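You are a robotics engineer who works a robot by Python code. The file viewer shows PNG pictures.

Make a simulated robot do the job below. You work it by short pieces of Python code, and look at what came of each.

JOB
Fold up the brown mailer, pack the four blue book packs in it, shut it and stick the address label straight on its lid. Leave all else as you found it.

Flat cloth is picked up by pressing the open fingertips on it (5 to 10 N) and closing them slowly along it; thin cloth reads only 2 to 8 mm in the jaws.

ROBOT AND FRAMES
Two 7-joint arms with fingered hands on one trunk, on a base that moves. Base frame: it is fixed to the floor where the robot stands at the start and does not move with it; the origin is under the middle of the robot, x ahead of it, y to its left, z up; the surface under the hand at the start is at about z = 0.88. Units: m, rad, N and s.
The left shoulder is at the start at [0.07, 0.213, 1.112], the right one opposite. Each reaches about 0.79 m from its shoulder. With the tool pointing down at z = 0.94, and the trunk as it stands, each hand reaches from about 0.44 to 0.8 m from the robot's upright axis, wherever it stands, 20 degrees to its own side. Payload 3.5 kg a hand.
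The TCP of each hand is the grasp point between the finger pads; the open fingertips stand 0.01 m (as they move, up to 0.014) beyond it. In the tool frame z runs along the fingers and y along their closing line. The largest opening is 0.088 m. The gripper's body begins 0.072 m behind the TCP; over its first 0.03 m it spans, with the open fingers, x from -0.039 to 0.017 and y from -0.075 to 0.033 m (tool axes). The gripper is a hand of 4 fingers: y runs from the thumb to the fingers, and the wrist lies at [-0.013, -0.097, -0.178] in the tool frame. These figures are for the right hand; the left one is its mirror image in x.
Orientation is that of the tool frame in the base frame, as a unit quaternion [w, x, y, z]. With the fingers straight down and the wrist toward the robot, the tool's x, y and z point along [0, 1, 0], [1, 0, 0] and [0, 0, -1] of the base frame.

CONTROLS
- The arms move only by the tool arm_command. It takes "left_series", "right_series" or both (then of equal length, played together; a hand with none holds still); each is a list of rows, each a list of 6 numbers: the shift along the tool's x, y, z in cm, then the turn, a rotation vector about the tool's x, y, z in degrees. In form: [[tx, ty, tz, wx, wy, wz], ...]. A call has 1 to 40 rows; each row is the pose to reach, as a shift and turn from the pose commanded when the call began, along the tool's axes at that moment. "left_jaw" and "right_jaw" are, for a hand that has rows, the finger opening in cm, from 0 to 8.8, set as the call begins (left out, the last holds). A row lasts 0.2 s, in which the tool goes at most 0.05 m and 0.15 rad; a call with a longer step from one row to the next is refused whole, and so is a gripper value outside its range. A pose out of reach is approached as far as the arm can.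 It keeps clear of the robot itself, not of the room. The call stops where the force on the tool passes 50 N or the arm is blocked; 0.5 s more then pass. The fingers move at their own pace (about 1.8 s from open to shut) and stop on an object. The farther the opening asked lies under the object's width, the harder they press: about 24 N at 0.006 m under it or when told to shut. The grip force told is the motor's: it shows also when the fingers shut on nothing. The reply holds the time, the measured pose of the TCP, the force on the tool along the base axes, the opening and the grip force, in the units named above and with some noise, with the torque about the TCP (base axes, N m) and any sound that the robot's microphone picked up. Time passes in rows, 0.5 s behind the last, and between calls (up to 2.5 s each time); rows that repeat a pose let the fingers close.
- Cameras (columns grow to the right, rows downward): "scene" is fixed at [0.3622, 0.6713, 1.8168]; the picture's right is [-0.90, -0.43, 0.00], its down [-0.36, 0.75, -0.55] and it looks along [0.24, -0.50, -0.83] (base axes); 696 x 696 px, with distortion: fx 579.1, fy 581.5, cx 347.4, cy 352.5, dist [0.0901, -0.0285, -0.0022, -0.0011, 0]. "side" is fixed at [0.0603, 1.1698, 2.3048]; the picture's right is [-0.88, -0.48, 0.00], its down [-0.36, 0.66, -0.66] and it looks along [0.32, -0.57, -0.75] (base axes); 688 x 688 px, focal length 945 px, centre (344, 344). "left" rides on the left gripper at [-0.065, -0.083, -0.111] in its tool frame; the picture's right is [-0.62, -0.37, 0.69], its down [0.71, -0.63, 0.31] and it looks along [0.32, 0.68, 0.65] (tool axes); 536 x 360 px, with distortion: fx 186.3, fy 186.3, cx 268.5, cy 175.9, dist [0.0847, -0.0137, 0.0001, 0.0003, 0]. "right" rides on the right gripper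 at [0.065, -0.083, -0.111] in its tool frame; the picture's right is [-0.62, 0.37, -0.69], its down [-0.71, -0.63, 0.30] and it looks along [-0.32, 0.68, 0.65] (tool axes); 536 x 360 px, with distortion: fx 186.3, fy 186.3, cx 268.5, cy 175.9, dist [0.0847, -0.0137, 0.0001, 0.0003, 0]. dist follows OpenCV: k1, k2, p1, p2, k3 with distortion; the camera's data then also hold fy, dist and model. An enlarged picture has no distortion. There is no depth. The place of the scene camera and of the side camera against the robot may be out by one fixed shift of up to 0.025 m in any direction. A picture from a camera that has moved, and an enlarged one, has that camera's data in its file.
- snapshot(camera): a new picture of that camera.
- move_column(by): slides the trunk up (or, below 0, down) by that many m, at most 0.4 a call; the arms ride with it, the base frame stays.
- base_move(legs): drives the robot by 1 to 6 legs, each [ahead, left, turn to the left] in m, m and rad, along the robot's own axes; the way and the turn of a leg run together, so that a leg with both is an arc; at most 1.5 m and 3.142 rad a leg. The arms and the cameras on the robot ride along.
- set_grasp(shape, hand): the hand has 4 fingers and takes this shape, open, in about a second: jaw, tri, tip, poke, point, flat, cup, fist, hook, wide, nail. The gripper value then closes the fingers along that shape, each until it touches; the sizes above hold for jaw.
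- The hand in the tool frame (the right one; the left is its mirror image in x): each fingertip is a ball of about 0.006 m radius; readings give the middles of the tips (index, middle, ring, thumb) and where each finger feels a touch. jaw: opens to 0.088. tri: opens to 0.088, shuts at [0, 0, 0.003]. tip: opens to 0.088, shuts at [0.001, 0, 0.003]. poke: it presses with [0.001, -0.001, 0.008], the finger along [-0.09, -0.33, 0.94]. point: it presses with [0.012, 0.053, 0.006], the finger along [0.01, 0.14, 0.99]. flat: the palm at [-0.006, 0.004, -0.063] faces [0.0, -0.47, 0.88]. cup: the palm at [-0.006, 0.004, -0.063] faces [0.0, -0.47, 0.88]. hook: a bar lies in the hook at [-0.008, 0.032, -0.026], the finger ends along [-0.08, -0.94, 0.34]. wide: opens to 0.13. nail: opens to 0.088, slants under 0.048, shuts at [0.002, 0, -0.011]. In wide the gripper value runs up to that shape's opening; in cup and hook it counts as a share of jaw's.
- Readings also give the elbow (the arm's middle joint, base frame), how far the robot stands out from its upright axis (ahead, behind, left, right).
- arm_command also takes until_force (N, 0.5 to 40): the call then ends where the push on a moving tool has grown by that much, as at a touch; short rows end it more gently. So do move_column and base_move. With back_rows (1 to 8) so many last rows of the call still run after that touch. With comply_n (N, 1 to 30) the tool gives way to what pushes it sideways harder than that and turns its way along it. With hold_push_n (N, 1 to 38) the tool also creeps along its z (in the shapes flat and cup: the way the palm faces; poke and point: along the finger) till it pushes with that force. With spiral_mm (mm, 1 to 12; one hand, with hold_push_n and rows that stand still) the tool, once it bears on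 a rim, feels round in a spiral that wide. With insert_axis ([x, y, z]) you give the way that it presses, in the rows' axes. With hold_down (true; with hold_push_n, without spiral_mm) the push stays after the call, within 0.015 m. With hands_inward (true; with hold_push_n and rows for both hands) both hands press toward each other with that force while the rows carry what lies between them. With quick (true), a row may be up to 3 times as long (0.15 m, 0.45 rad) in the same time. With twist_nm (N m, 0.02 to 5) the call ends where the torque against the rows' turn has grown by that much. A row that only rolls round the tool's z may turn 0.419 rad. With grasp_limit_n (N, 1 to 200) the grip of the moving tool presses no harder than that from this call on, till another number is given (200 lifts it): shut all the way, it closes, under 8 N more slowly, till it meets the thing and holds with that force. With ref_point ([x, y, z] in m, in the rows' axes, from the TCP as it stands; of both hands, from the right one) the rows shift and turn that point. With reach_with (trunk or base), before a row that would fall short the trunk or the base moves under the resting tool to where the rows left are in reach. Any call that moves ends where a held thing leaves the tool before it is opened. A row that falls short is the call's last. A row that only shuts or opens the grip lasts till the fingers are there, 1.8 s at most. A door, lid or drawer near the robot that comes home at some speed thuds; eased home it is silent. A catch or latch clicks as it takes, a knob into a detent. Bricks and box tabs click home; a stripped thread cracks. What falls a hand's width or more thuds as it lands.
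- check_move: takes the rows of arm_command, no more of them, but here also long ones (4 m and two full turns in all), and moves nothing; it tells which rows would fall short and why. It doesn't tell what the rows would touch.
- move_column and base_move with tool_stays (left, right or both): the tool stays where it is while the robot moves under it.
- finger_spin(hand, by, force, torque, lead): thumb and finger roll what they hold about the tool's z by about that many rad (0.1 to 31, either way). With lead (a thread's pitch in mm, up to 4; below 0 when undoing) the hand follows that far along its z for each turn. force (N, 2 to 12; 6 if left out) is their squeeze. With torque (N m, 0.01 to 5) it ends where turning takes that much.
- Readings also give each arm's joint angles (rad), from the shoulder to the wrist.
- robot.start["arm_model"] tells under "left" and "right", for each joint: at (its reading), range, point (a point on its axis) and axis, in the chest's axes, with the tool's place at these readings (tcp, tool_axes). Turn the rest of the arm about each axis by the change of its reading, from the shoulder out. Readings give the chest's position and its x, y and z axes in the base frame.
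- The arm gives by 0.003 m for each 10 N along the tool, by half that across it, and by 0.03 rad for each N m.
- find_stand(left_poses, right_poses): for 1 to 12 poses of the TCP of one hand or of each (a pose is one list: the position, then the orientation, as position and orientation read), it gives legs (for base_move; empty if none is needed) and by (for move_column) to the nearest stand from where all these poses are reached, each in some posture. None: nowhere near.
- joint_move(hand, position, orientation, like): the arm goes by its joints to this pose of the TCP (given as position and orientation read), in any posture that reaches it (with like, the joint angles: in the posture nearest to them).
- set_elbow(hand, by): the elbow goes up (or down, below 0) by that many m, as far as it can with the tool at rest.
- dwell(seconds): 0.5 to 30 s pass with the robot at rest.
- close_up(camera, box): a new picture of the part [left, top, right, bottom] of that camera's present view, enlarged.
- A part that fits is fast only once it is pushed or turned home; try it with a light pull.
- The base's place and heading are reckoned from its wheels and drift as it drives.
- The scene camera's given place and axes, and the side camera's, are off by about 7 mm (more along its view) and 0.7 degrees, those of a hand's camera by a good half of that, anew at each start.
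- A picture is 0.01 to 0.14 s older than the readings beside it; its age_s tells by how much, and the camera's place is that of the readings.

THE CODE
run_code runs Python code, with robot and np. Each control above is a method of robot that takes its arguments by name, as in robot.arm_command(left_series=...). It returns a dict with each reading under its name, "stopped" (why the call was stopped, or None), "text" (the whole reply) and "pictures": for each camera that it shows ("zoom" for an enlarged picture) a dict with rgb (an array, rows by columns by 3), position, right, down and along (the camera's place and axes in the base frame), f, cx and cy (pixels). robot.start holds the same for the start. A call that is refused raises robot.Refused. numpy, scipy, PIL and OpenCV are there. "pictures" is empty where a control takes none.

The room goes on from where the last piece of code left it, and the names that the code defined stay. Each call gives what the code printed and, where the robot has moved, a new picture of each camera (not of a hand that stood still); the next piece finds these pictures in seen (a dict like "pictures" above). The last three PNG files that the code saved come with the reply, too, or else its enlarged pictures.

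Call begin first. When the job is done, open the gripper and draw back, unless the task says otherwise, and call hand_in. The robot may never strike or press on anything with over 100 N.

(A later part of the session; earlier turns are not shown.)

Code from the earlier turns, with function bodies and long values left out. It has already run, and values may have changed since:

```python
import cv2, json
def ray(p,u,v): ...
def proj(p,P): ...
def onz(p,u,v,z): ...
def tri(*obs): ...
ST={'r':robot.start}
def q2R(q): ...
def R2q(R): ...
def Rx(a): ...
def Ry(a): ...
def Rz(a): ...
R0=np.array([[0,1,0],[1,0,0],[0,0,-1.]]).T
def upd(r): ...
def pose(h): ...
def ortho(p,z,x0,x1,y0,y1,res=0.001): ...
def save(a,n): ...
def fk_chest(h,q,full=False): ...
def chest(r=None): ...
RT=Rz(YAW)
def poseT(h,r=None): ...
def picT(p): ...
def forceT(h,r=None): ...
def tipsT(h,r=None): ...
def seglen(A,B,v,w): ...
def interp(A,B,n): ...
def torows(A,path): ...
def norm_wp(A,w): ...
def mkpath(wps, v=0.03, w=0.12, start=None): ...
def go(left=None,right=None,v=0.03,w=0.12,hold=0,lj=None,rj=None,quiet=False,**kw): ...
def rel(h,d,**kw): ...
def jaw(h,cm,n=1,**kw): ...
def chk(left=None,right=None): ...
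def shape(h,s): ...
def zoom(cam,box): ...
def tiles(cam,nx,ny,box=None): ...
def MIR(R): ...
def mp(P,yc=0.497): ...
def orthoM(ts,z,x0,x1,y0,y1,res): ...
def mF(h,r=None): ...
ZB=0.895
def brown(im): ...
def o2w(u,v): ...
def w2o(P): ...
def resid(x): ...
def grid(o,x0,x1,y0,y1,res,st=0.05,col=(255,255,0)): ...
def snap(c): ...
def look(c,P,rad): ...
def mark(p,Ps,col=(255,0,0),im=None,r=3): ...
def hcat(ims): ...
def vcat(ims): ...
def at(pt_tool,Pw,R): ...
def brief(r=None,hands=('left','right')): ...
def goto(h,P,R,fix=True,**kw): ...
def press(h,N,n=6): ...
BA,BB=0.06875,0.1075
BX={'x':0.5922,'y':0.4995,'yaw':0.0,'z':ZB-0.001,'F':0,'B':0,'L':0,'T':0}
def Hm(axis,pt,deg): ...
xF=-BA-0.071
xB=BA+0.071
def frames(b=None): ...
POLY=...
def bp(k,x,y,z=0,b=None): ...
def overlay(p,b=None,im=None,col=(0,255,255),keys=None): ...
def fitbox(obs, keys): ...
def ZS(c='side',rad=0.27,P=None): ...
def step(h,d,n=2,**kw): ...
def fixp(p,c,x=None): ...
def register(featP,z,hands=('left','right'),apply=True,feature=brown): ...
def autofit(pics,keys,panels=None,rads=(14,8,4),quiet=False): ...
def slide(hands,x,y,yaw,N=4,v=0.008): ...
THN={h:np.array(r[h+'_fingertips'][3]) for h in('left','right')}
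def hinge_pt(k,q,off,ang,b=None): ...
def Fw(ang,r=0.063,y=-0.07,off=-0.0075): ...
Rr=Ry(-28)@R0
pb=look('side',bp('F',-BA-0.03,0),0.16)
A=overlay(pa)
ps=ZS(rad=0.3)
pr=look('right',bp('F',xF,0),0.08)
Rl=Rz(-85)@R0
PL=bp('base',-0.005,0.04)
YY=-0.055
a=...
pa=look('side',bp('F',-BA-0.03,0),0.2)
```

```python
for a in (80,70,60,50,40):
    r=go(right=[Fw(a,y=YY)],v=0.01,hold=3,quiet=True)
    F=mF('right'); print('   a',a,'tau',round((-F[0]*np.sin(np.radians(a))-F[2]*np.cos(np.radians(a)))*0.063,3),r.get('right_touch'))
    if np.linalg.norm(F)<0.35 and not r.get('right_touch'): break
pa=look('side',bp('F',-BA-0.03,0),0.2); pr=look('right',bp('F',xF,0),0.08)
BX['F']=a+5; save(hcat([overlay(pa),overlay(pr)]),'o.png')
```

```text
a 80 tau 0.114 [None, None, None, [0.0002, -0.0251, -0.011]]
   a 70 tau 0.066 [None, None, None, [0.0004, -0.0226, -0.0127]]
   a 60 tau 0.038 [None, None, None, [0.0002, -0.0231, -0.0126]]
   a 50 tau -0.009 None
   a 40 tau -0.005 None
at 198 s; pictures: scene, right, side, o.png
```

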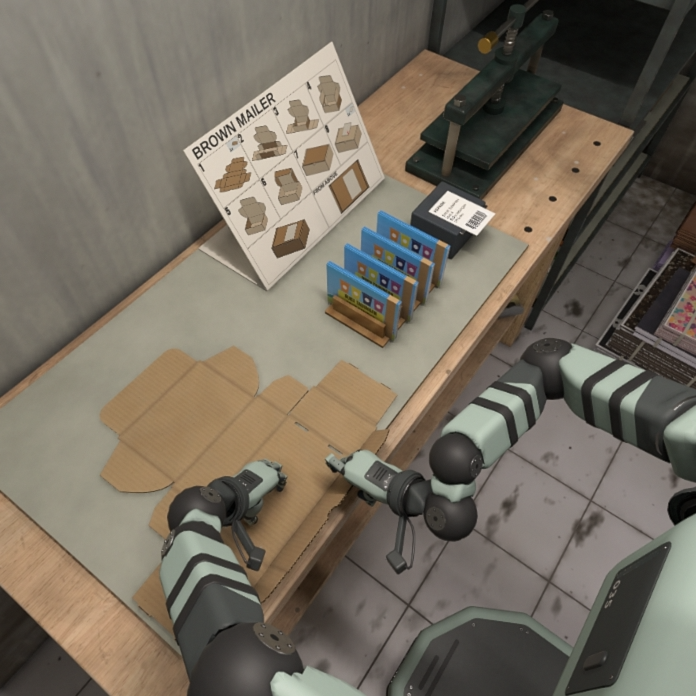

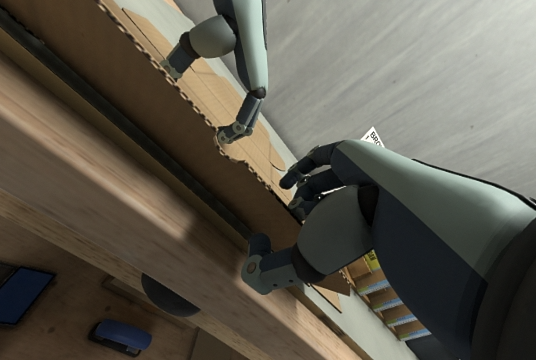

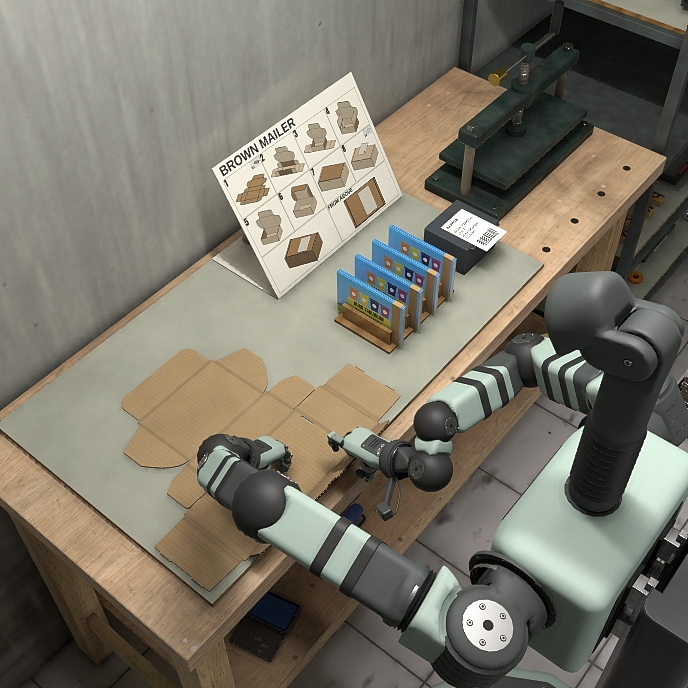

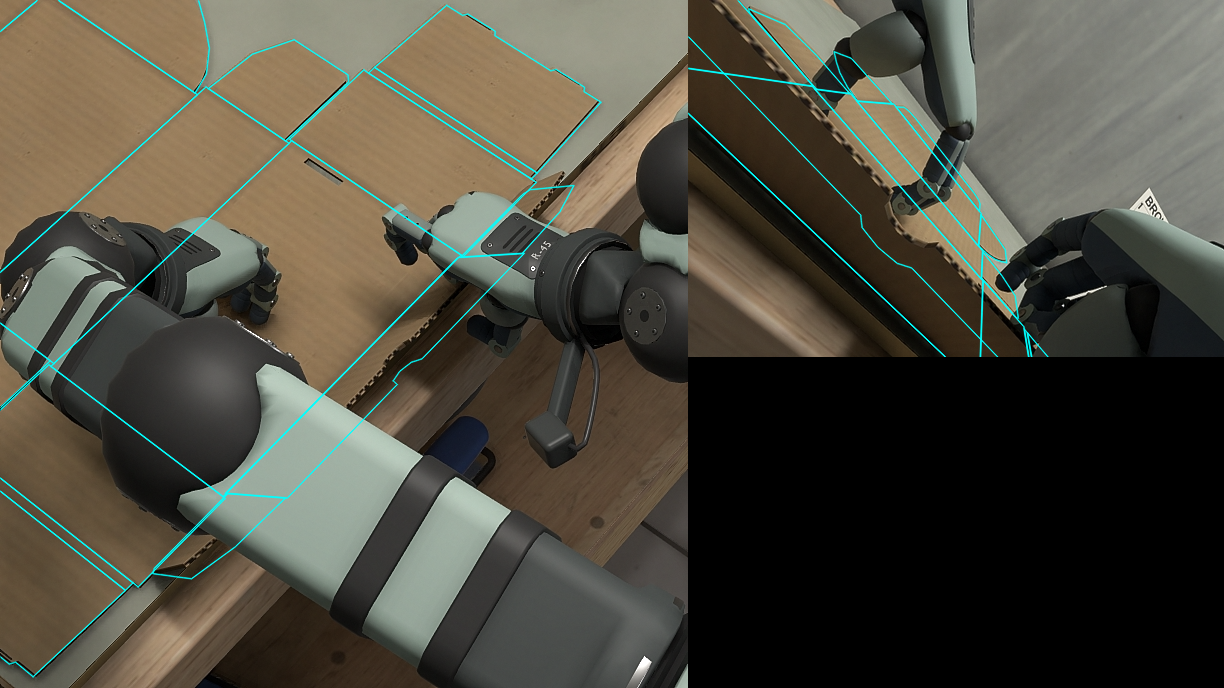

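```python
r=upd(robot.set_elbow(hand='right',by=0.25)); brief(r,('right',)); print(r['right_elbow'])
def tauF(a):
    F=mF('right'); return round((-F[0]*np.sin(np.radians(a))-F[2]*np.cos(np.radians(a)))*0.063,3)
go(right=[Fw(x,y=YY) for x in (50,60,70,80,90)],v=0.012,hold=3); print(tauF(90))
for a in (100,110,120):
    r=go(right=[Fw(x,y=YY) for x in (a-5,a)],v=0.01,hold=3); print('   a',a,tauF(a),forceT('left').round(1))
pa=look('side',bp('F',-BA-0.03,0),0.2); BX['F']=120; A=overlay(pa); Bq=overlay(snap('right'))
go(right=[Fw(x,y=YY) for x in (110,100,90,80,70)],v=0.012,hold=3)
pb=look('side',bp('F',-BA-0.03,0),0.2); BX['F']=88; pr=look('right',bp('F',xF,0),0.08)
save(hcat([A,overlay(pb),vcat([Bq,overlay(pr)])]),'o.png')
```

```text
R [0.4254 0.4511 0.93  ] z [ 0.43 -0.   -0.9 ] y [ 0.9  -0.    0.43] F [-0.6  0.4  0.6] w 0.0448 0.1 nail q [ 1.48  0.21  0.66  2.02 -1.34  1.66 -2.02] 
  > right hand out of reach, approached as far as the arm can: row 1
[0.3443, 0.1736, 1.1825]
R [0.4681 0.4516 0.954 ] z [ 0.21  0.   -0.98] y [0.98 0.   0.21] Fm [-2.5  0.6  0.4] w 0.044 0.0 nail q [ 0.75  0.3   1.87  1.88 -1.15  1.55 -3.  ] {'touch': [None, None, None, [0.0011, -0.0239, -0.0104]]}
0.16
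R [0.4782 0.4511 0.9495] z [ 0.13 -0.   -0.99] y [0.99 0.   0.13] Fm [-2.7  1.2  0.5] w 0.0443 0.0 nail q [ 0.66  0.22  2.09  1.82 -0.96  1.58 -3.02] {'touch': [None, None, None, [-0.001, -0.0247, -0.0081]]}
   a 100 0.174 [ 0.5 -2.  18.6]
R [0.4919 0.4509 0.9478] z [ 0.06 -0.   -1.  ] y [ 1.   -0.    0.06] Fm [-3.  -0.1  1. ] w 0.0443 0.1 nail q [ 0.62  0.13  2.26  1.74 -0.78  1.59 -3.03] {'touch': [None, None, None, [-0.0025, -0.0252, -0.0048]]}
   a 110 0.201 [ 1.7 -2.3 17.7]
R [0.4995 0.4519 0.9429] z [-0.01  0.   -1.  ] y [ 1.   -0.   -0.01] Fm [-2.8 -1.6  1.7] w 0.0448 0.0 nail q [ 0.61  0.06  2.38  1.66 -0.66  1.6  -3.03] {'touch': [None, None, None, [-0.0023, -0.0251, -0.0043]]}
   a 120 0.203 [ 1.2 -1.3 18.1]
R [0.4498 0.4523 0.9479] z [ 0.3  -0.   -0.95] y [0.95 0.   0.3 ] Fm [-0.2  0.2  0.3] w 0.0449 0.0 nail q [ 0.91  0.48  1.62  2.02 -0.72  1.54 -2.33]
at 209 s; pictures: scene, right, side, o.png
```

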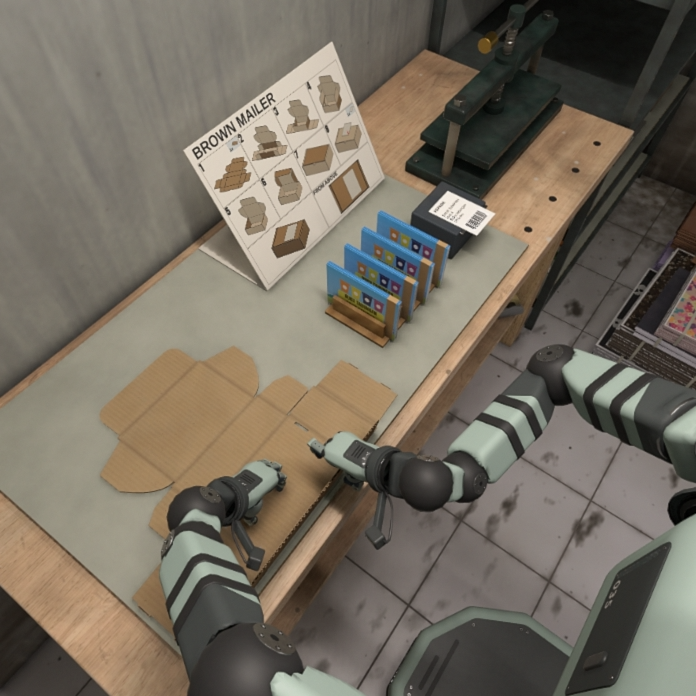

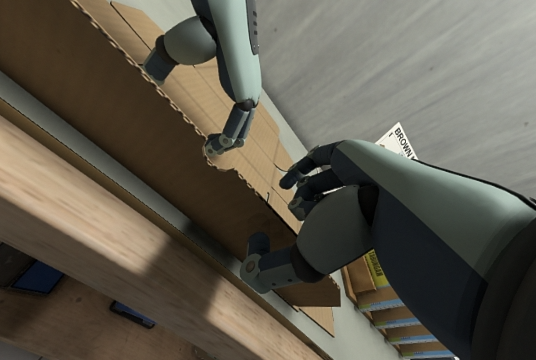

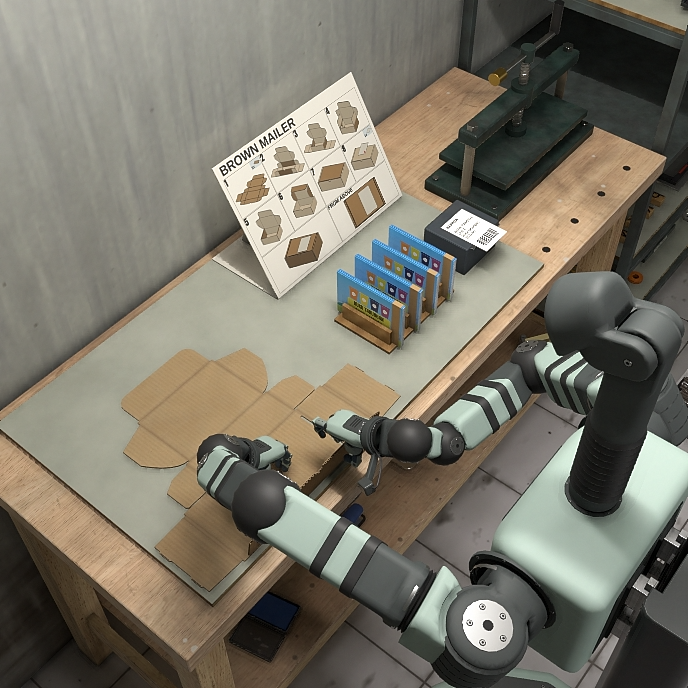

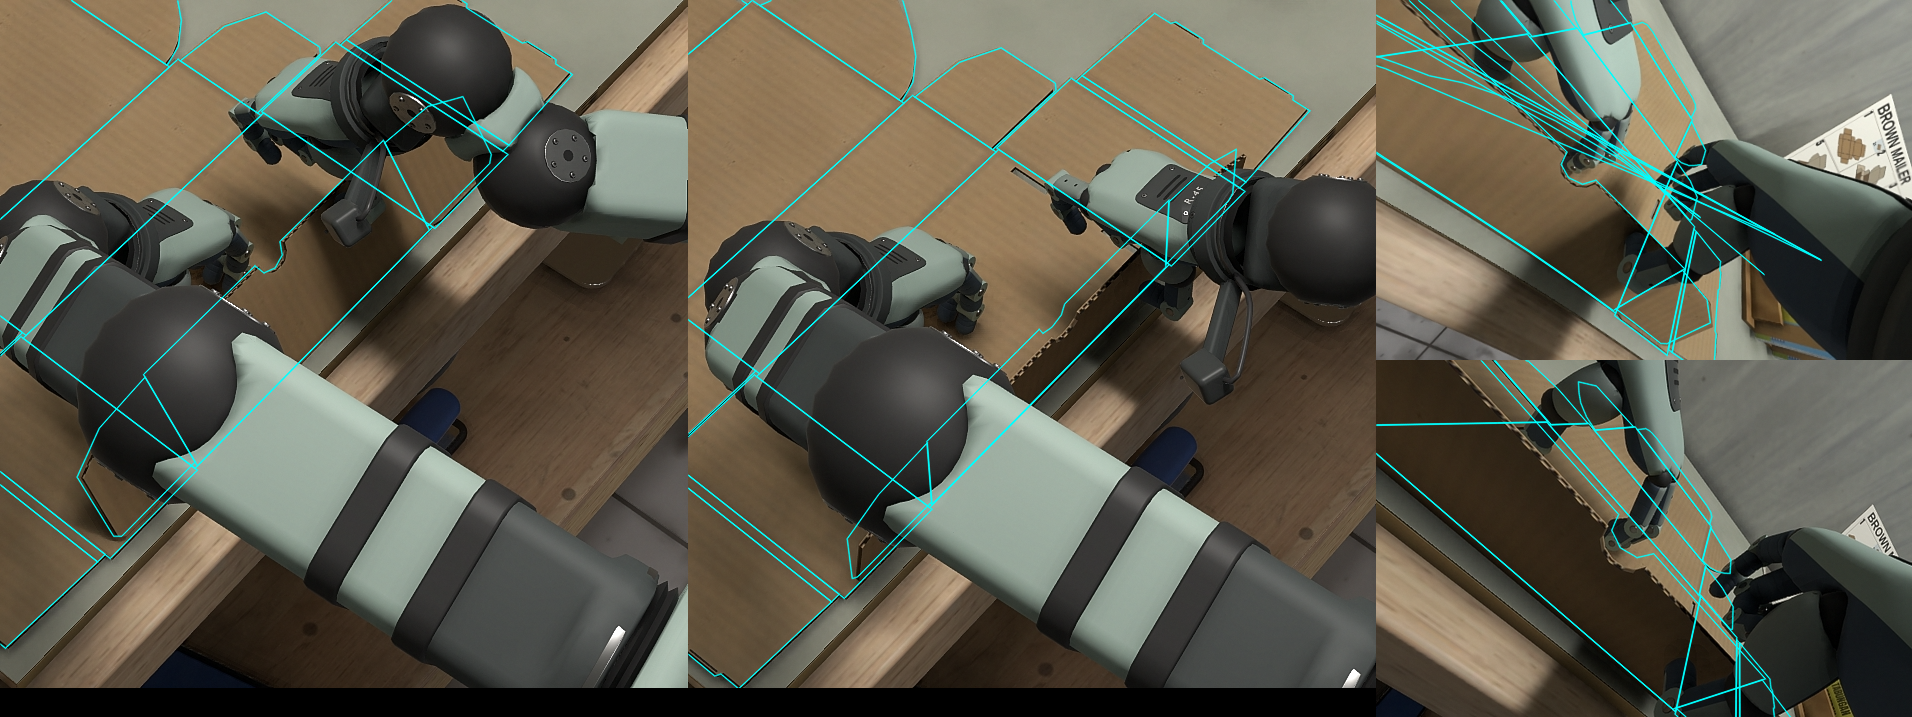

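```python
def jmove(h,P,R,like=None):
    kw={'like':[float(a) for a in like]} if like is not None else {}
    r=upd(robot.joint_move(hand=h,position=[float(a) for a in RT@np.array(P,float)],orientation=[float(a) for a in R2q(RT@R)],**kw)); brief(r,(h,)); return r
P,R=poseT('right'); go(right=[(P+[0,0,0.05],R),(P+[0,-0.08,0.09],R)])
jmove('right',[0.47,0.34,1.05],Rz(10)@R0,like=[2.3,0.3,0.6,1.9,0.6,0.1,-0.2])
rel('left',[0,0,0.012],v=0.01)
Rl=Rz(-85)@R0; PL=bp('base',0.015,0.04)
goto('left',[PL[0],PL[1],0.912],Rl)
go(left=[([PL[0],PL[1],0.895],Rl)],v=0.002,until_force=3)
press('left',18,n=8)
def Fw(ang,r=0.060,y=-0.055,off=-0.0075):
    pitch=np.interp(ang,[70,90,135],[8,5,-12]); R=Rz(BX['yaw']+8)@Ry(-pitch)@R0
    return at(THN['right'],hinge_pt('F',(-BA-r,y),off,ang),R)
P,R=Fw(68)
go(right=[(P+[0,0,0.05],R),(P,R)])
go(right=[Fw(x) for x in (80,90,100,110,120,126,132)],v=0.01,hold=3); print(tauF(132))
pa=look('side',bp('F',-BA-0.03,0),0.2); BX['F']=130; A=overlay(pa)
go(right=[Fw(x) for x in (120,110,100,90,80,72)],v=0.012,hold=3)
pb=look('side',bp('F',-BA-0.03,0),0.2); BX['F']=87; pr=look('right',bp('F',xF,0),0.08)
save(hcat([A,overlay(pb),overlay(pr,keys=['F'])]),'o.png')
```

```text
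R [0.4501 0.373  1.0382] z [ 0.3  -0.   -0.95] y [0.95 0.   0.3 ] F [ 0.6  0.6 -0.1] w 0.0449 0.0 nail q [ 0.75  0.59  2.08  2.26 -0.83  1.69 -2.82] 
R [0.4701 0.3399 1.05  ] z [ 0.  0. -1.] y [0.98 0.18 0.  ] F [-0.6  0.2  0.1] w 0.0449 0.0 nail q [ 2.43  0.42  0.55  2.02  0.54  0.15 -0.31] 
L [0.5097 0.5466 0.9064] z [-0.01  0.   -1.  ] y [ 0.09 -1.   -0.  ] F [ 0.6 -0.3  0.4] w 0.0498 0.1 jaw q [ 1.81  0.16  0.41  1.19 -0.25 -0.61 -1.4 ] 
L [0.5301 0.5473 0.9115] z [-0.01 -0.   -1.  ] y [ 0.09 -1.    0.  ] F [ 0.5 -0.5 -0.4] w 0.0502 0.0 jaw q [ 1.77  0.15  0.43  1.06 -0.26 -0.7  -1.38] 
L [0.53   0.5483 0.9063] z [ 0.  0. -1.] y [ 0.09 -1.   -0.  ] F [-0.   0.7  1. ] w 0.0486 0.1 jaw q [ 1.75  0.14  0.42  1.05 -0.26 -0.68 -1.39] {'touch': [None, [0.0056, 0.0302, 0.0102], None, None]}
  > stopped in row 6 (left hand): the force on the tool changed by as much as was asked; the commanded pose now lies on the row's line, as far along as the tool got
L [0.5311 0.546  0.9044] z [ 0.01 -0.   -1.  ] y [ 0.09 -1.    0.  ] Fm [-2.5  1.9 15.8] w 0.0499 0.0 jaw q [ 1.73  0.14  0.43  1.02 -0.27 -0.7  -1.39] {'touch': [[-0.008, 0.0357, 0.0088], [0.0068, 0.0301, 0.0094], None, [-0.0042, -0.0365, 0.0089]]}
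R [0.4458 0.4552 0.9427] z [ 0.14  0.01 -0.99] y [0.98 0.14 0.14] F [0.3 0.5 0.9] w 0.0449 0.0 nail q [ 2.09 -0.04  0.64  1.98  0.67  0.6   0.18] 
R [0.5065 0.4559 0.9267] z [-0.18 -0.02 -0.98] y [ 0.97  0.14 -0.19] Fm [-4.2 -0.1  1.5] w 0.0445 0.0 nail q [ 1.98 -0.02  0.62  1.47  0.56 -0.04 -0.15] {'touch': [None, None, None, [-0.0032, -0.026, -0.0037]]}
0.262
R [0.4506 0.4573 0.9435] z [ 0.13  0.02 -0.99] y [0.98 0.13 0.13] Fm [-0.1 -0.1  0.5] w 0.0438 0.1 nail q [ 2.09 -0.03  0.65  1.96  0.66  0.58  0.16]
at 229 s; pictures: scene, right, left, side, o.png
```

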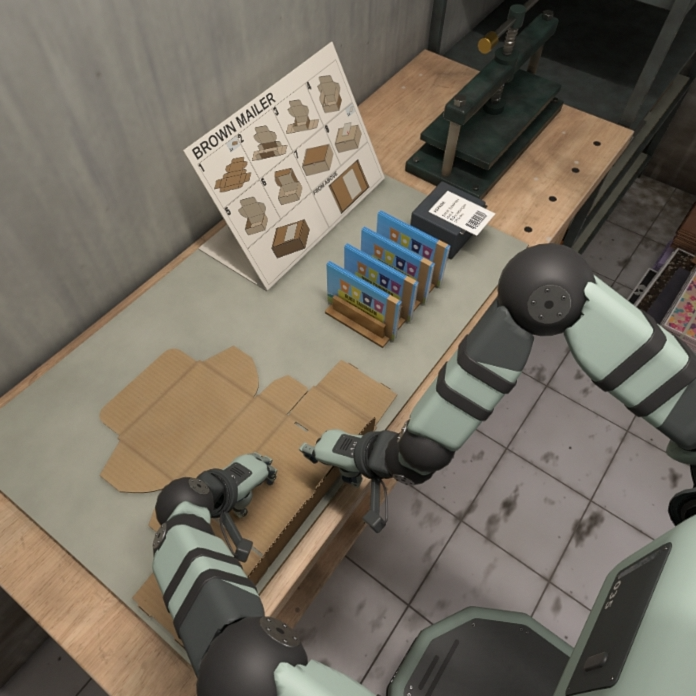

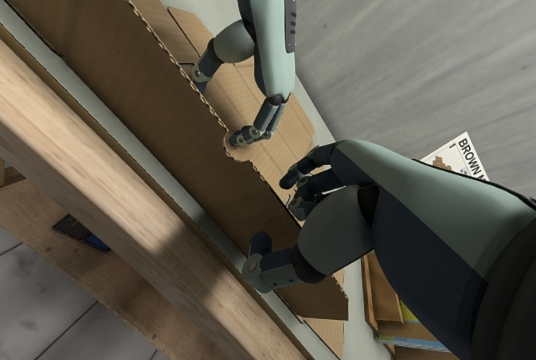

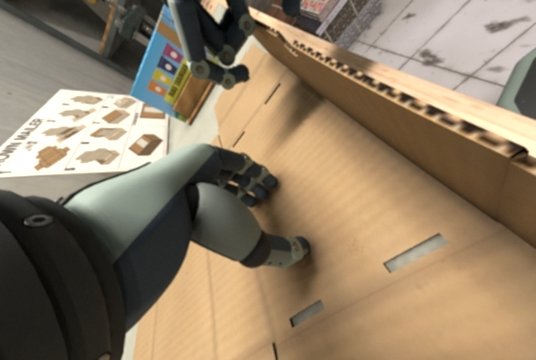

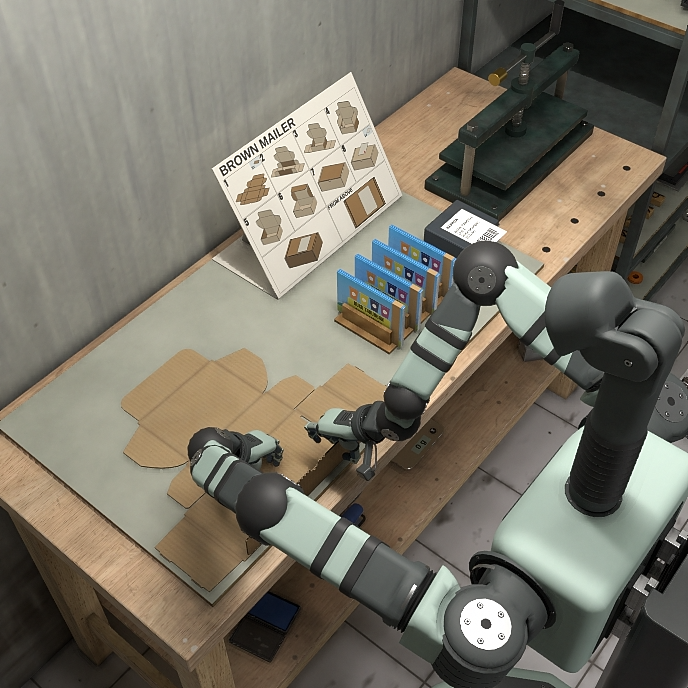

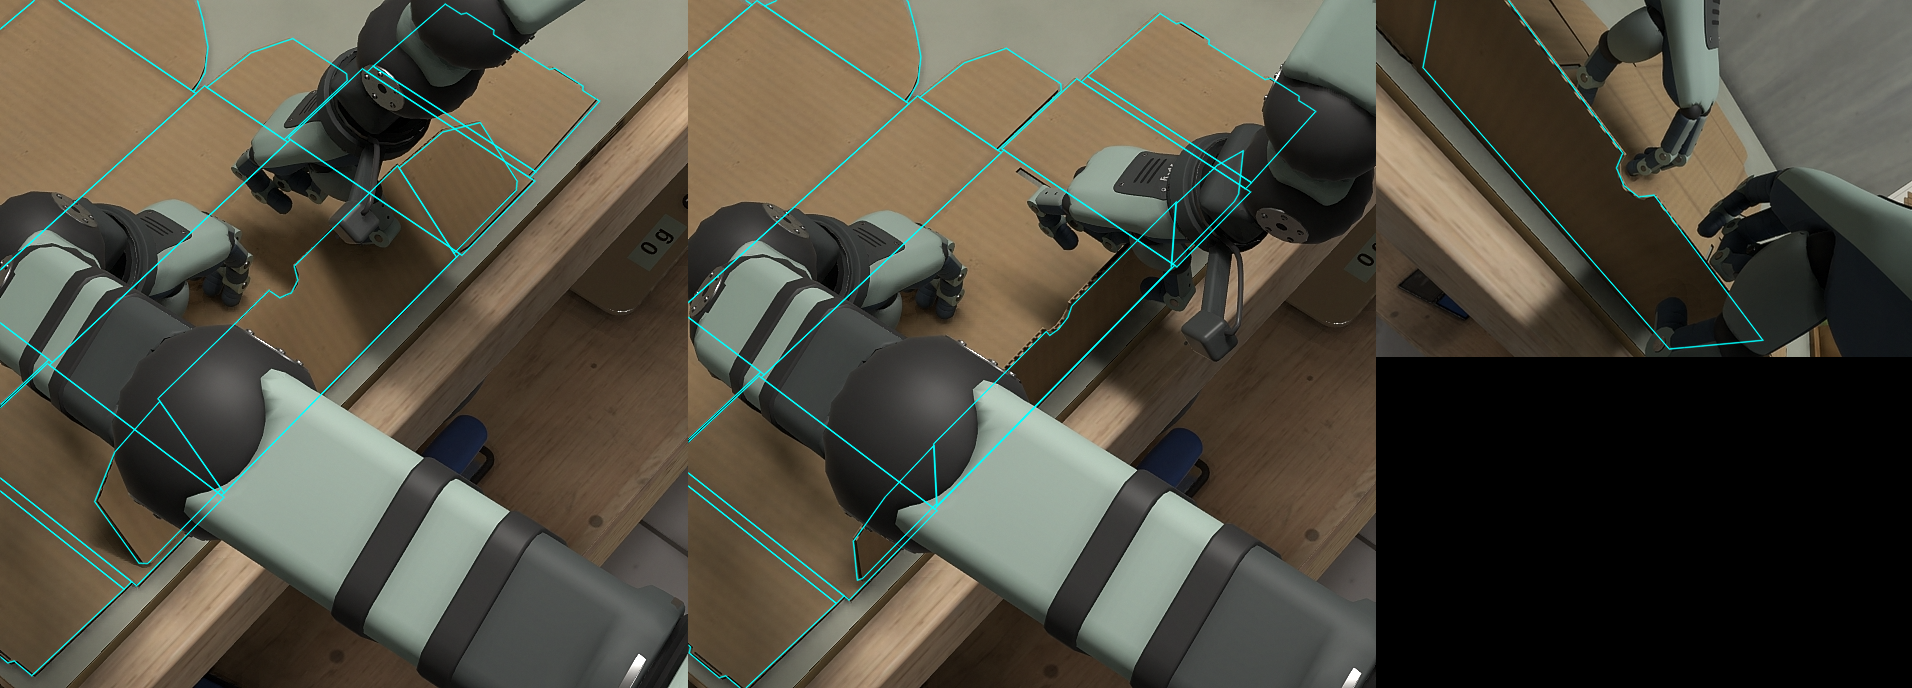

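```python
P,R=poseT('right'); go(right=[(P+[0,0,0.05],R),([0.52,0.30,1.03],Rz(5)@R0)],quiet=True)
shape('right','hook')
P,R=poseT('left'); go(left=[(P+[0,0,0.10],R)],v=0.02,quiet=True)
Rl=Rz(BX['yaw'])@Ry(-3)@R0; G=bp('F',-BA-0.05,0.03)
go(left=[(G+[0,0,0.06],Rl)],lj=4)
goto('left',G,Rl)
jaw('left',0,n=3,grasp_limit_n=8); print(ST['r']['left_fingertips'])
ps=ZS(rad=0.3); autofit([ps],['x','y','yaw'],panels=[k for k in POLY if k not in('F','eFl','eFr')])
def carry(h,x,y,yaw,**kw):
    c=np.array([BX['x'],BX['y'],0]); dR=Rz(yaw-BX['yaw']); P,R=poseT(h)
    r=go(**{h:[(dR@(P-c)+[x,y,0],dR@R)]},v=0.008,w=0.04,hold=2,**kw); BX.update(x=x,y=y,yaw=yaw); return r
carry('left',0.45,0.50,0)
ps=ZS(rad=0.3); autofit([ps],['x','y','yaw'],panels=[k for k in POLY if k not in('F','eFl','eFr')]); save(overlay(ps),'o.png')
```

```text
R [0.5207 0.2995 1.0313] z [ 0.01  0.   -1.  ] y [1.   0.09 0.01] F [-0.1 -0.9  0.7] w 0.04 0.1 hook q [ 2.33  0.41  0.46  1.82  0.45  0.11 -0.36] 
L [0.4435 0.5354 1.0049] z [ 0.05 -0.   -1.  ] y [1.   0.   0.05] F [ 0.3  0.4 -0.7] w 0.0399 0.1 jaw q [ 2.32 -0.03  0.7   2.02  0.73  0.3   0.33] 
L [0.4435 0.5382 0.944 ] z [ 0.05  0.   -1.  ] y [1.   0.   0.05] F [ 0.7 -0.3 -0.1] w 0.0399 0.1 jaw q [ 2.15 -0.09  0.62  1.96  0.7   0.43  0.34] 
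L [0.4435 0.5383 0.9441] z [ 0.05  0.   -1.  ] y [1.   0.   0.05] Fm [0.2 0.  0.2] w 0.0 7.9 jaw q [ 2.15 -0.09  0.62  1.96  0.7   0.43  0.33] {'touch': [[-0.0054, -0.002, 0.004], [0.0098, -0.0026, 0.0038], [0.0231, -0.0031, 0.0009], [0.0004, -0.0056, 0.0018]]}
[[-0.0054, 0.0019, 0.0031], [0.009, 0.0022, 0.0021], [0.0235, 0.0019, 0.001], [-0.001, -0.0088, 0.003]]
{'x': 0.5152, 'y': 0.507, 'yaw': 0.4648} n 497 mad 0.48
L [0.3772 0.5293 0.9435] z [ 0.05 -0.   -1.  ] y [ 1.   -0.01  0.05] Fm [0.3 0.3 0.4] w 0.0 7.4 jaw q [ 2.19 -0.18  0.7   2.18  0.84  0.53  0.62] {'touch': [[-0.0054, -0.0008, 0.004], [0.0082, -0.0034, 0.0038], [0.0228, -0.0053, 0.0015], [-0.0004, -0.0048, 0.0026]]}
{'x': 0.4612, 'y': 0.5091, 'yaw': -5.6518} n 138 mad 1.8
at 246 s; pictures: scene, right, left, side, o.png
```

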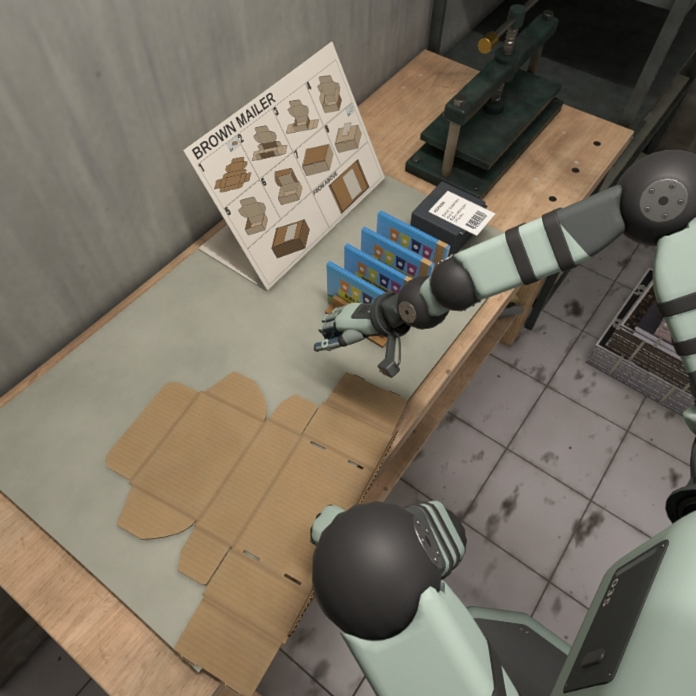

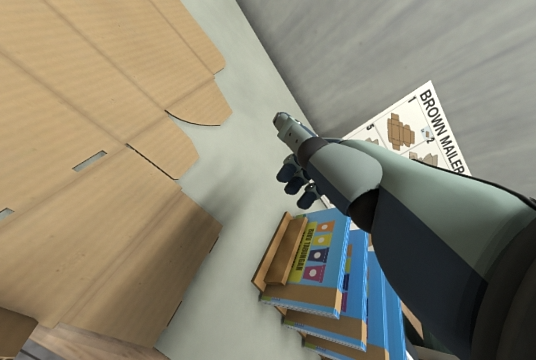

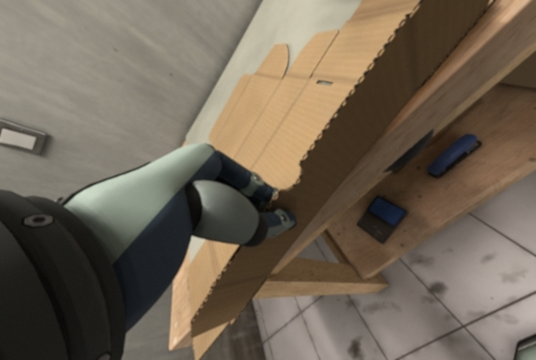

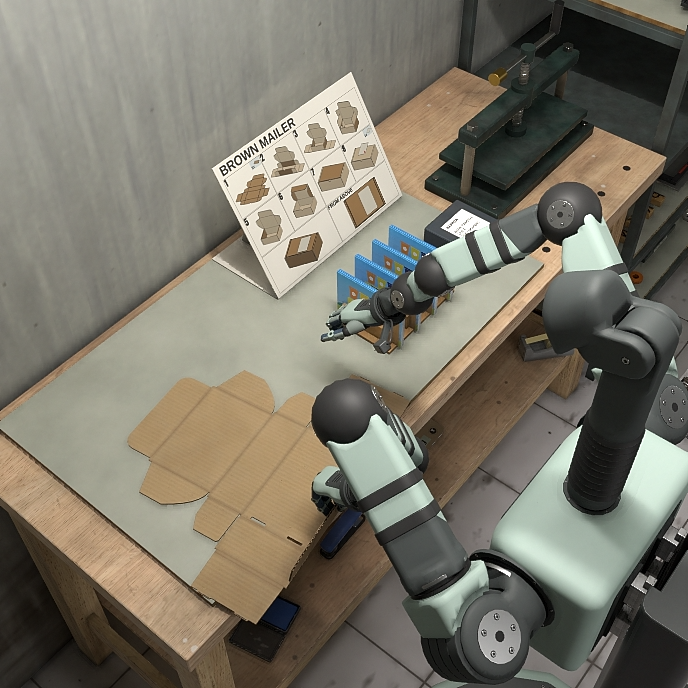

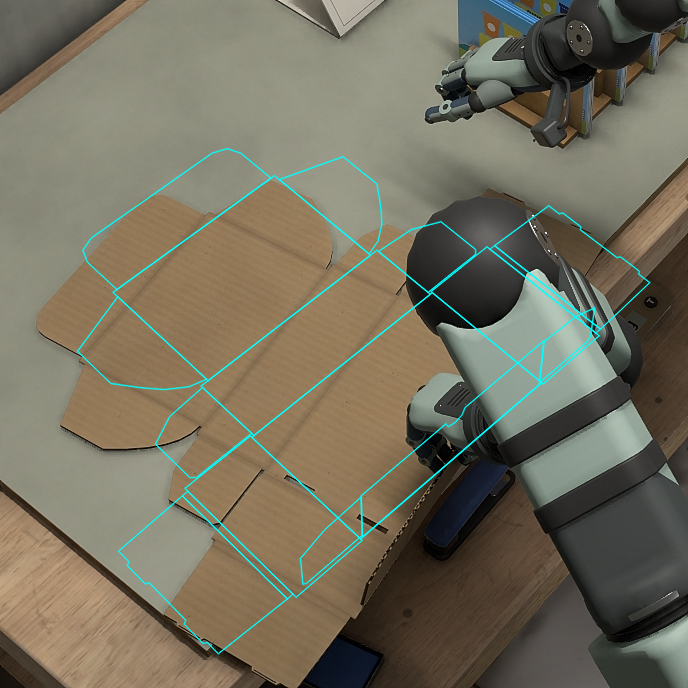

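```python
NOF=[k for k in POLY if k not in('F','eFl','eFr')]
fitbox([(ps,(61,427),'Dl',(xB+.106,.159)),(ps,(276,180),'Dr',(xB+.106,-.159)),(ps,(165,612),'R2l',(.0635,.255))],['x','y','yaw'])
autofit([ps],['x','y','yaw'],panels=NOF)
print(ST['r']['left_fingertips'])
carry('left',0.45,0.50,0)
ps=ZS(rad=0.3); autofit([ps],['x','y','yaw'],panels=NOF,rads=(20,14,8,4)); save(overlay(ps),'o.png')
```

```text
{'x': 0.4541, 'y': 0.5106, 'yaw': 8.4008} res mm [ 1.3 -1.6 -1.  -0.3 -0.4  1.6]
{'x': 0.4567, 'y': 0.5109, 'yaw': 8.6354} n 344 mad 0.39
[[-0.0054, 0.0035, 0.0046], [0.0089, 0.0016, 0.0026], [0.0228, -0.0003, -0.0004], [-0.0014, -0.0092, 0.0032]]
L [0.3758 0.5312 0.9426] z [ 0.06 -0.01 -1.  ] y [ 0.99 -0.16  0.06] Fm [0.4 0.1 1.4] w 0.0 7.9 jaw q [ 2.19 -0.11  0.66  2.22  0.71  0.61  0.38] {'touch': [[-0.0065, 0.0004, 0.0039], [0.0069, -0.003, 0.0029], None, [-0.0003, -0.0041, 0.0017]]}
{'x': 0.4571, 'y': 0.507, 'yaw': -6.2182} n 208 mad 1.83
at 247 s; pictures: scene, left, side, o.png
```

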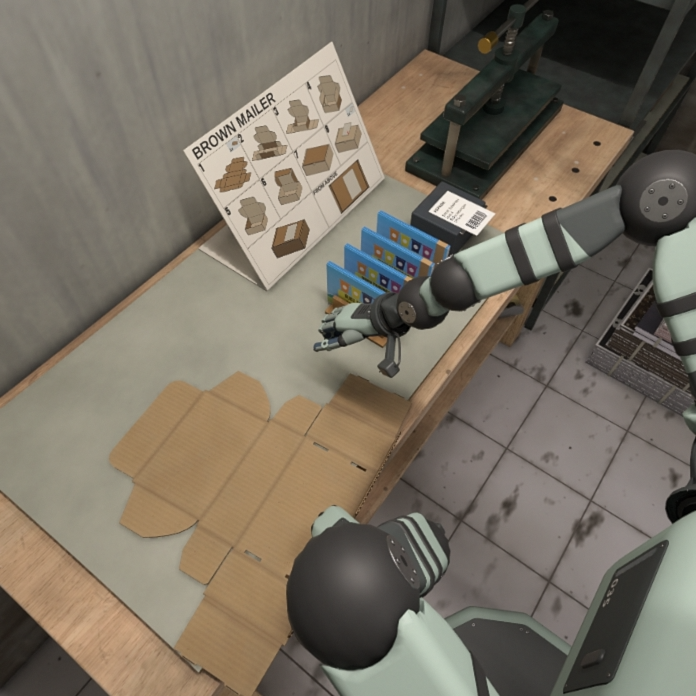

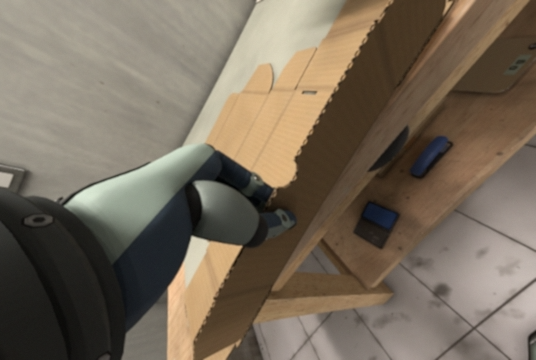

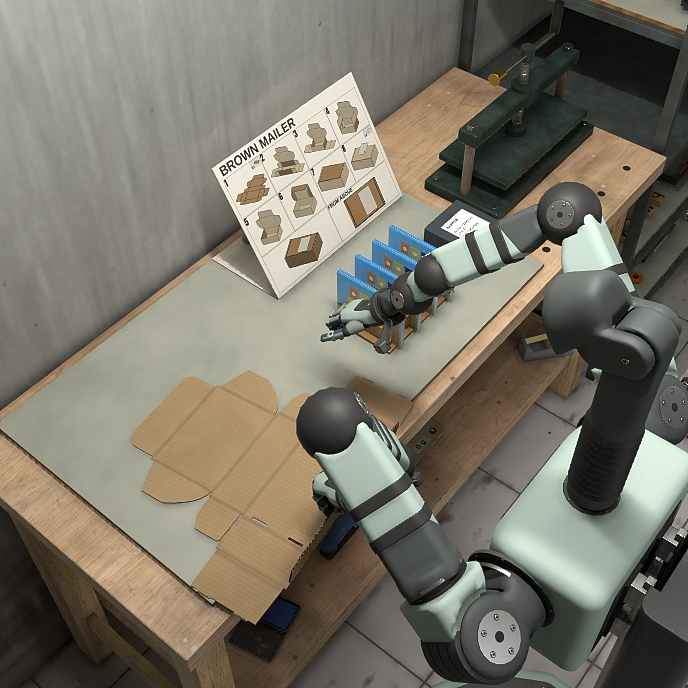

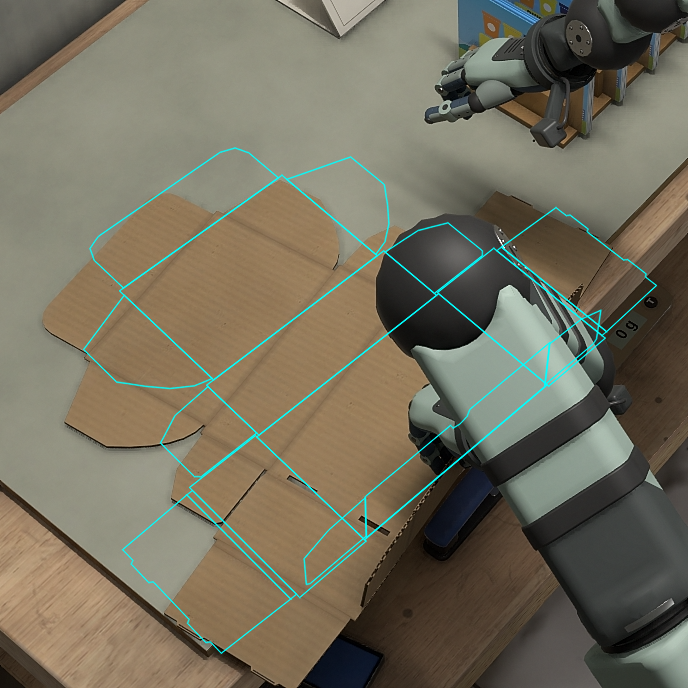

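```python
def coarse(p,panels,dx=0.03,dy=0.03,dyaw=14):
    # search of x,y,yaw on a top view: brown inside the flat panels, board colour just outside
    res=0.002; x0,x1,y0,y1=0.40,1.0,0.15,0.80
    o=orthoM([p],ZB,x0,x1,y0,y1,res).astype(np.float32)+1; s=o.sum(2); c=(o[...,0]-o[...,2])/s
    br=((c>0.11)&(s>150)).astype(np.float32); gr=((c<0.085)&(c>0.02)&(s>250)&(abs(o[...,0]-o[...,1])/s<0.012)).astype(np.float32)
    xs=np.arange(x1,x0,-res)[:o.shape[0]]; ys=np.arange(y1,y0,-res)[:o.shape[1]]
    br[xs<0.435]=0; br[:,ys>0.77]=0; S=br-gr; best=(-1e9,)
    for yaw in BX['yaw']+np.arange(-dyaw,dyaw+.1,1.0):
        b=dict(BX,yaw=yaw); f=frames(b); M=np.zeros(S.shape,np.float32)
        for k in panels:
            Pw=(f[k]@np.c_[np.array(POLY[k]),np.zeros(len(POLY[k])),np.ones(len(POLY[k]))].T).T[:,:3]
            o_=p['position']; Pw=o_+(Pw-o_)*((ZB-o_[2])/(Pw[:,2]-o_[2]))[:,None]
            cv2.fillPoly(M,[np.round(np.c_[(y1-Pw[:,1])/res,(x1-Pw[:,0])/res]).astype(np.int32)],1.0)
        a,bb=int(dx/res),int(dy/res)
        m=cv2.matchTemplate(np.pad(S,((a,a),(bb,bb))),M,cv2.TM_CCORR); _,mx,_,(u,v)=cv2.minMaxLoc(m)
        if mx>best[0]: best=(mx,BX['x']-(v-a)*res,BX['y']-(u-bb)*res,yaw)
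    BX.update(x=best[1],y=best[2],yaw=float(best[3]))
def refit(panels=None,c='side',rad=0.3):
    p=ZS(c,rad=rad); coarse(p,list(POLY)); autofit([p],['x','y','yaw'],panels=panels,rads=(8,4)); return p
BX.update(x=0.455,y=0.51,yaw=7); ps=refit(NOF)
HK=np.array([-0.0095,0.034,-0.0075])
Rr=Rz(BX['yaw']+5)@R0
A=bp('base',-BA+0.02,-0.10,0.045)
go(right=[at(HK,A+[0,0,0.08],Rr),at(HK,A,Rr)])
d=0.13*np.sin(np.radians(BX['yaw']))+0.02-0.007
rel('right',[-d,0,0],v=0.004,hold=2)
ps=refit(NOF); save(overlay(ps),'o.png')
```

```text
{'x': 0.4528, 'y': 0.5103, 'yaw': 7.6284} n 377 mad 0.46
R [0.3821 0.4075 0.9329] z [ 0.  0. -1.] y [0.98 0.22 0.  ] F [ 0.9 -0.4 -0.1] w 0.0399 0.1 hook q [2.15 0.12 0.58 2.23 0.56 0.63 0.04] 
R [0.3538 0.4072 0.9319] z [ 0.  0. -1.] y [0.98 0.22 0.  ] Fm [ 0.7 -0.1 -0.3] w 0.0399 0.1 hook q [2.16 0.07 0.59 2.33 0.62 0.7  0.17] {'touch': [[0.008, 0.0231, -0.0143], None, None, None]}
{'x': 0.4469, 'y': 0.5018, 'yaw': 0.6363} n 367 mad 0.48
at 252 s; pictures: scene, right, side, o.png
```

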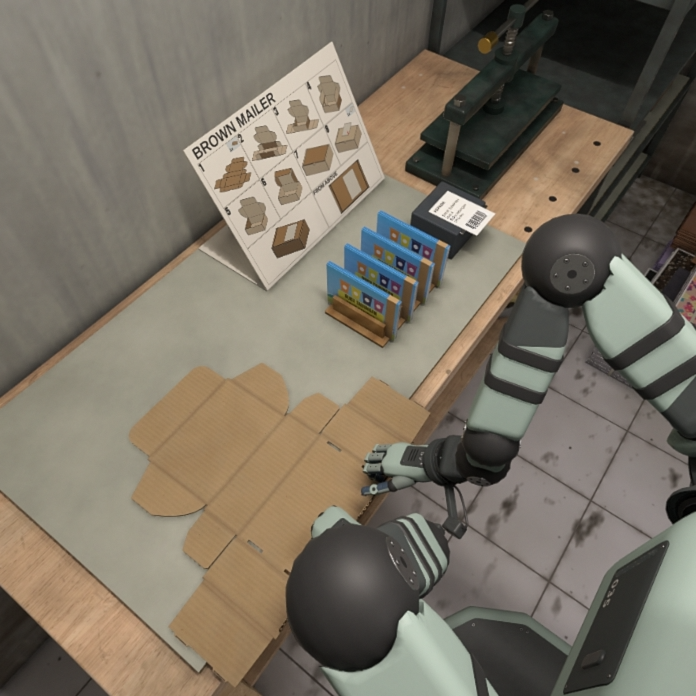

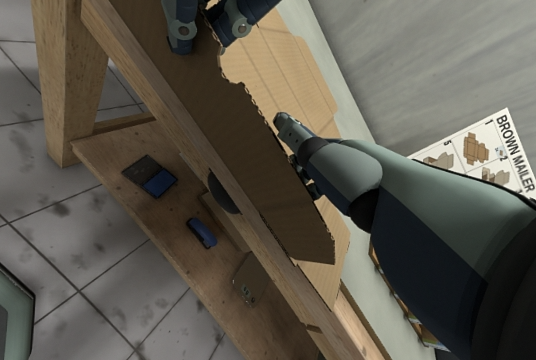

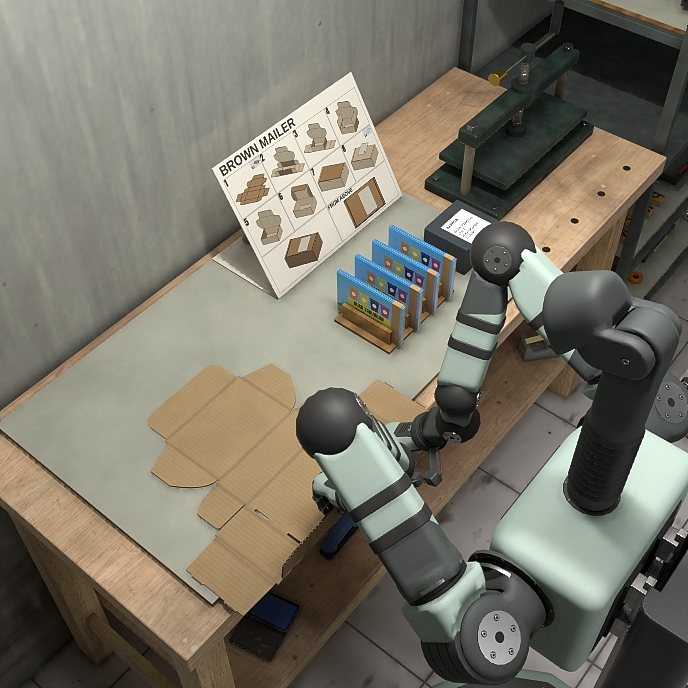

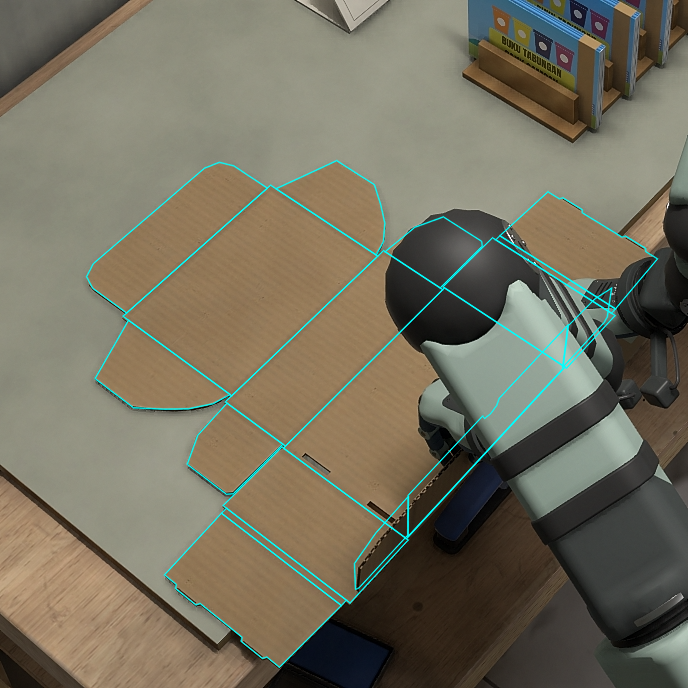

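```python
P,R=poseT('right'); go(right=[(P+[0.012,0,0],R),(P+[0.012,0,0.08],R)],quiet=True)
HI=np.array([0.0069,0.0294,-0.0123])
chk(right=[at(HI,[0.72,0.362,1.0],R0),at(HI,[0.72,0.362,0.925],R0),at(HI,[0.68,0.362,0.925],R0)])
piv=np.array([0.431,0,0.893]); P,R=poseT('left'); SEE0=(P,R)
def rotabout(PR,piv,Rm): return (piv+Rm@(PR[0]-piv),Rm@PR[1])
go(left=[rotabout(SEE0,piv,Ry(-a)) for a in (4,8,11,14)],v=0.004,w=0.04,hold=3)
b0=dict(BX); c=piv+Ry(-14)@(np.array([BX['x'],0,BX['z']])-piv); BX.update(x=c[0],z=c[2],pitch=-14)
ps=ZS(rad=0.3); pc=ZS('scene',rad=0.3); pr=snap('right')
save(hcat([overlay(ps),overlay(pc),overlay(pr)]),'o.png')
```

```text
right hand would fall short: row 2 (row 2: the arm is stretched; short by 0.011 m and 0.0 rad; another posture of the arm reaches the last pose; with reach_with the robot looks for a place from which the rows are in reach)
right fingertips at the last pose, as now bent (base frame): [[0.734, 0.23, 0.926], [0.734, 0.214, 0.921], [0.727, 0.201, 0.925], [0.752, 0.262, 0.947]]
L [0.3645 0.5311 0.9271] z [ 0.29 -0.01 -0.96] y [ 0.94 -0.16  0.29] Fm [-0.6  0.1  1.6] w 0.0 7.9 jaw q [ 1.97 -0.35  0.67  2.25  1.29  0.92  1.  ] {'touch': [[-0.0057, -0.0009, 0.0035], [0.0085, -0.0036, 0.0031], [0.0219, -0.0064, 0.0005], [0.0007, -0.0059, 0.002]]}
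at 256 s; pictures: scene, right, left, side, o.png
```

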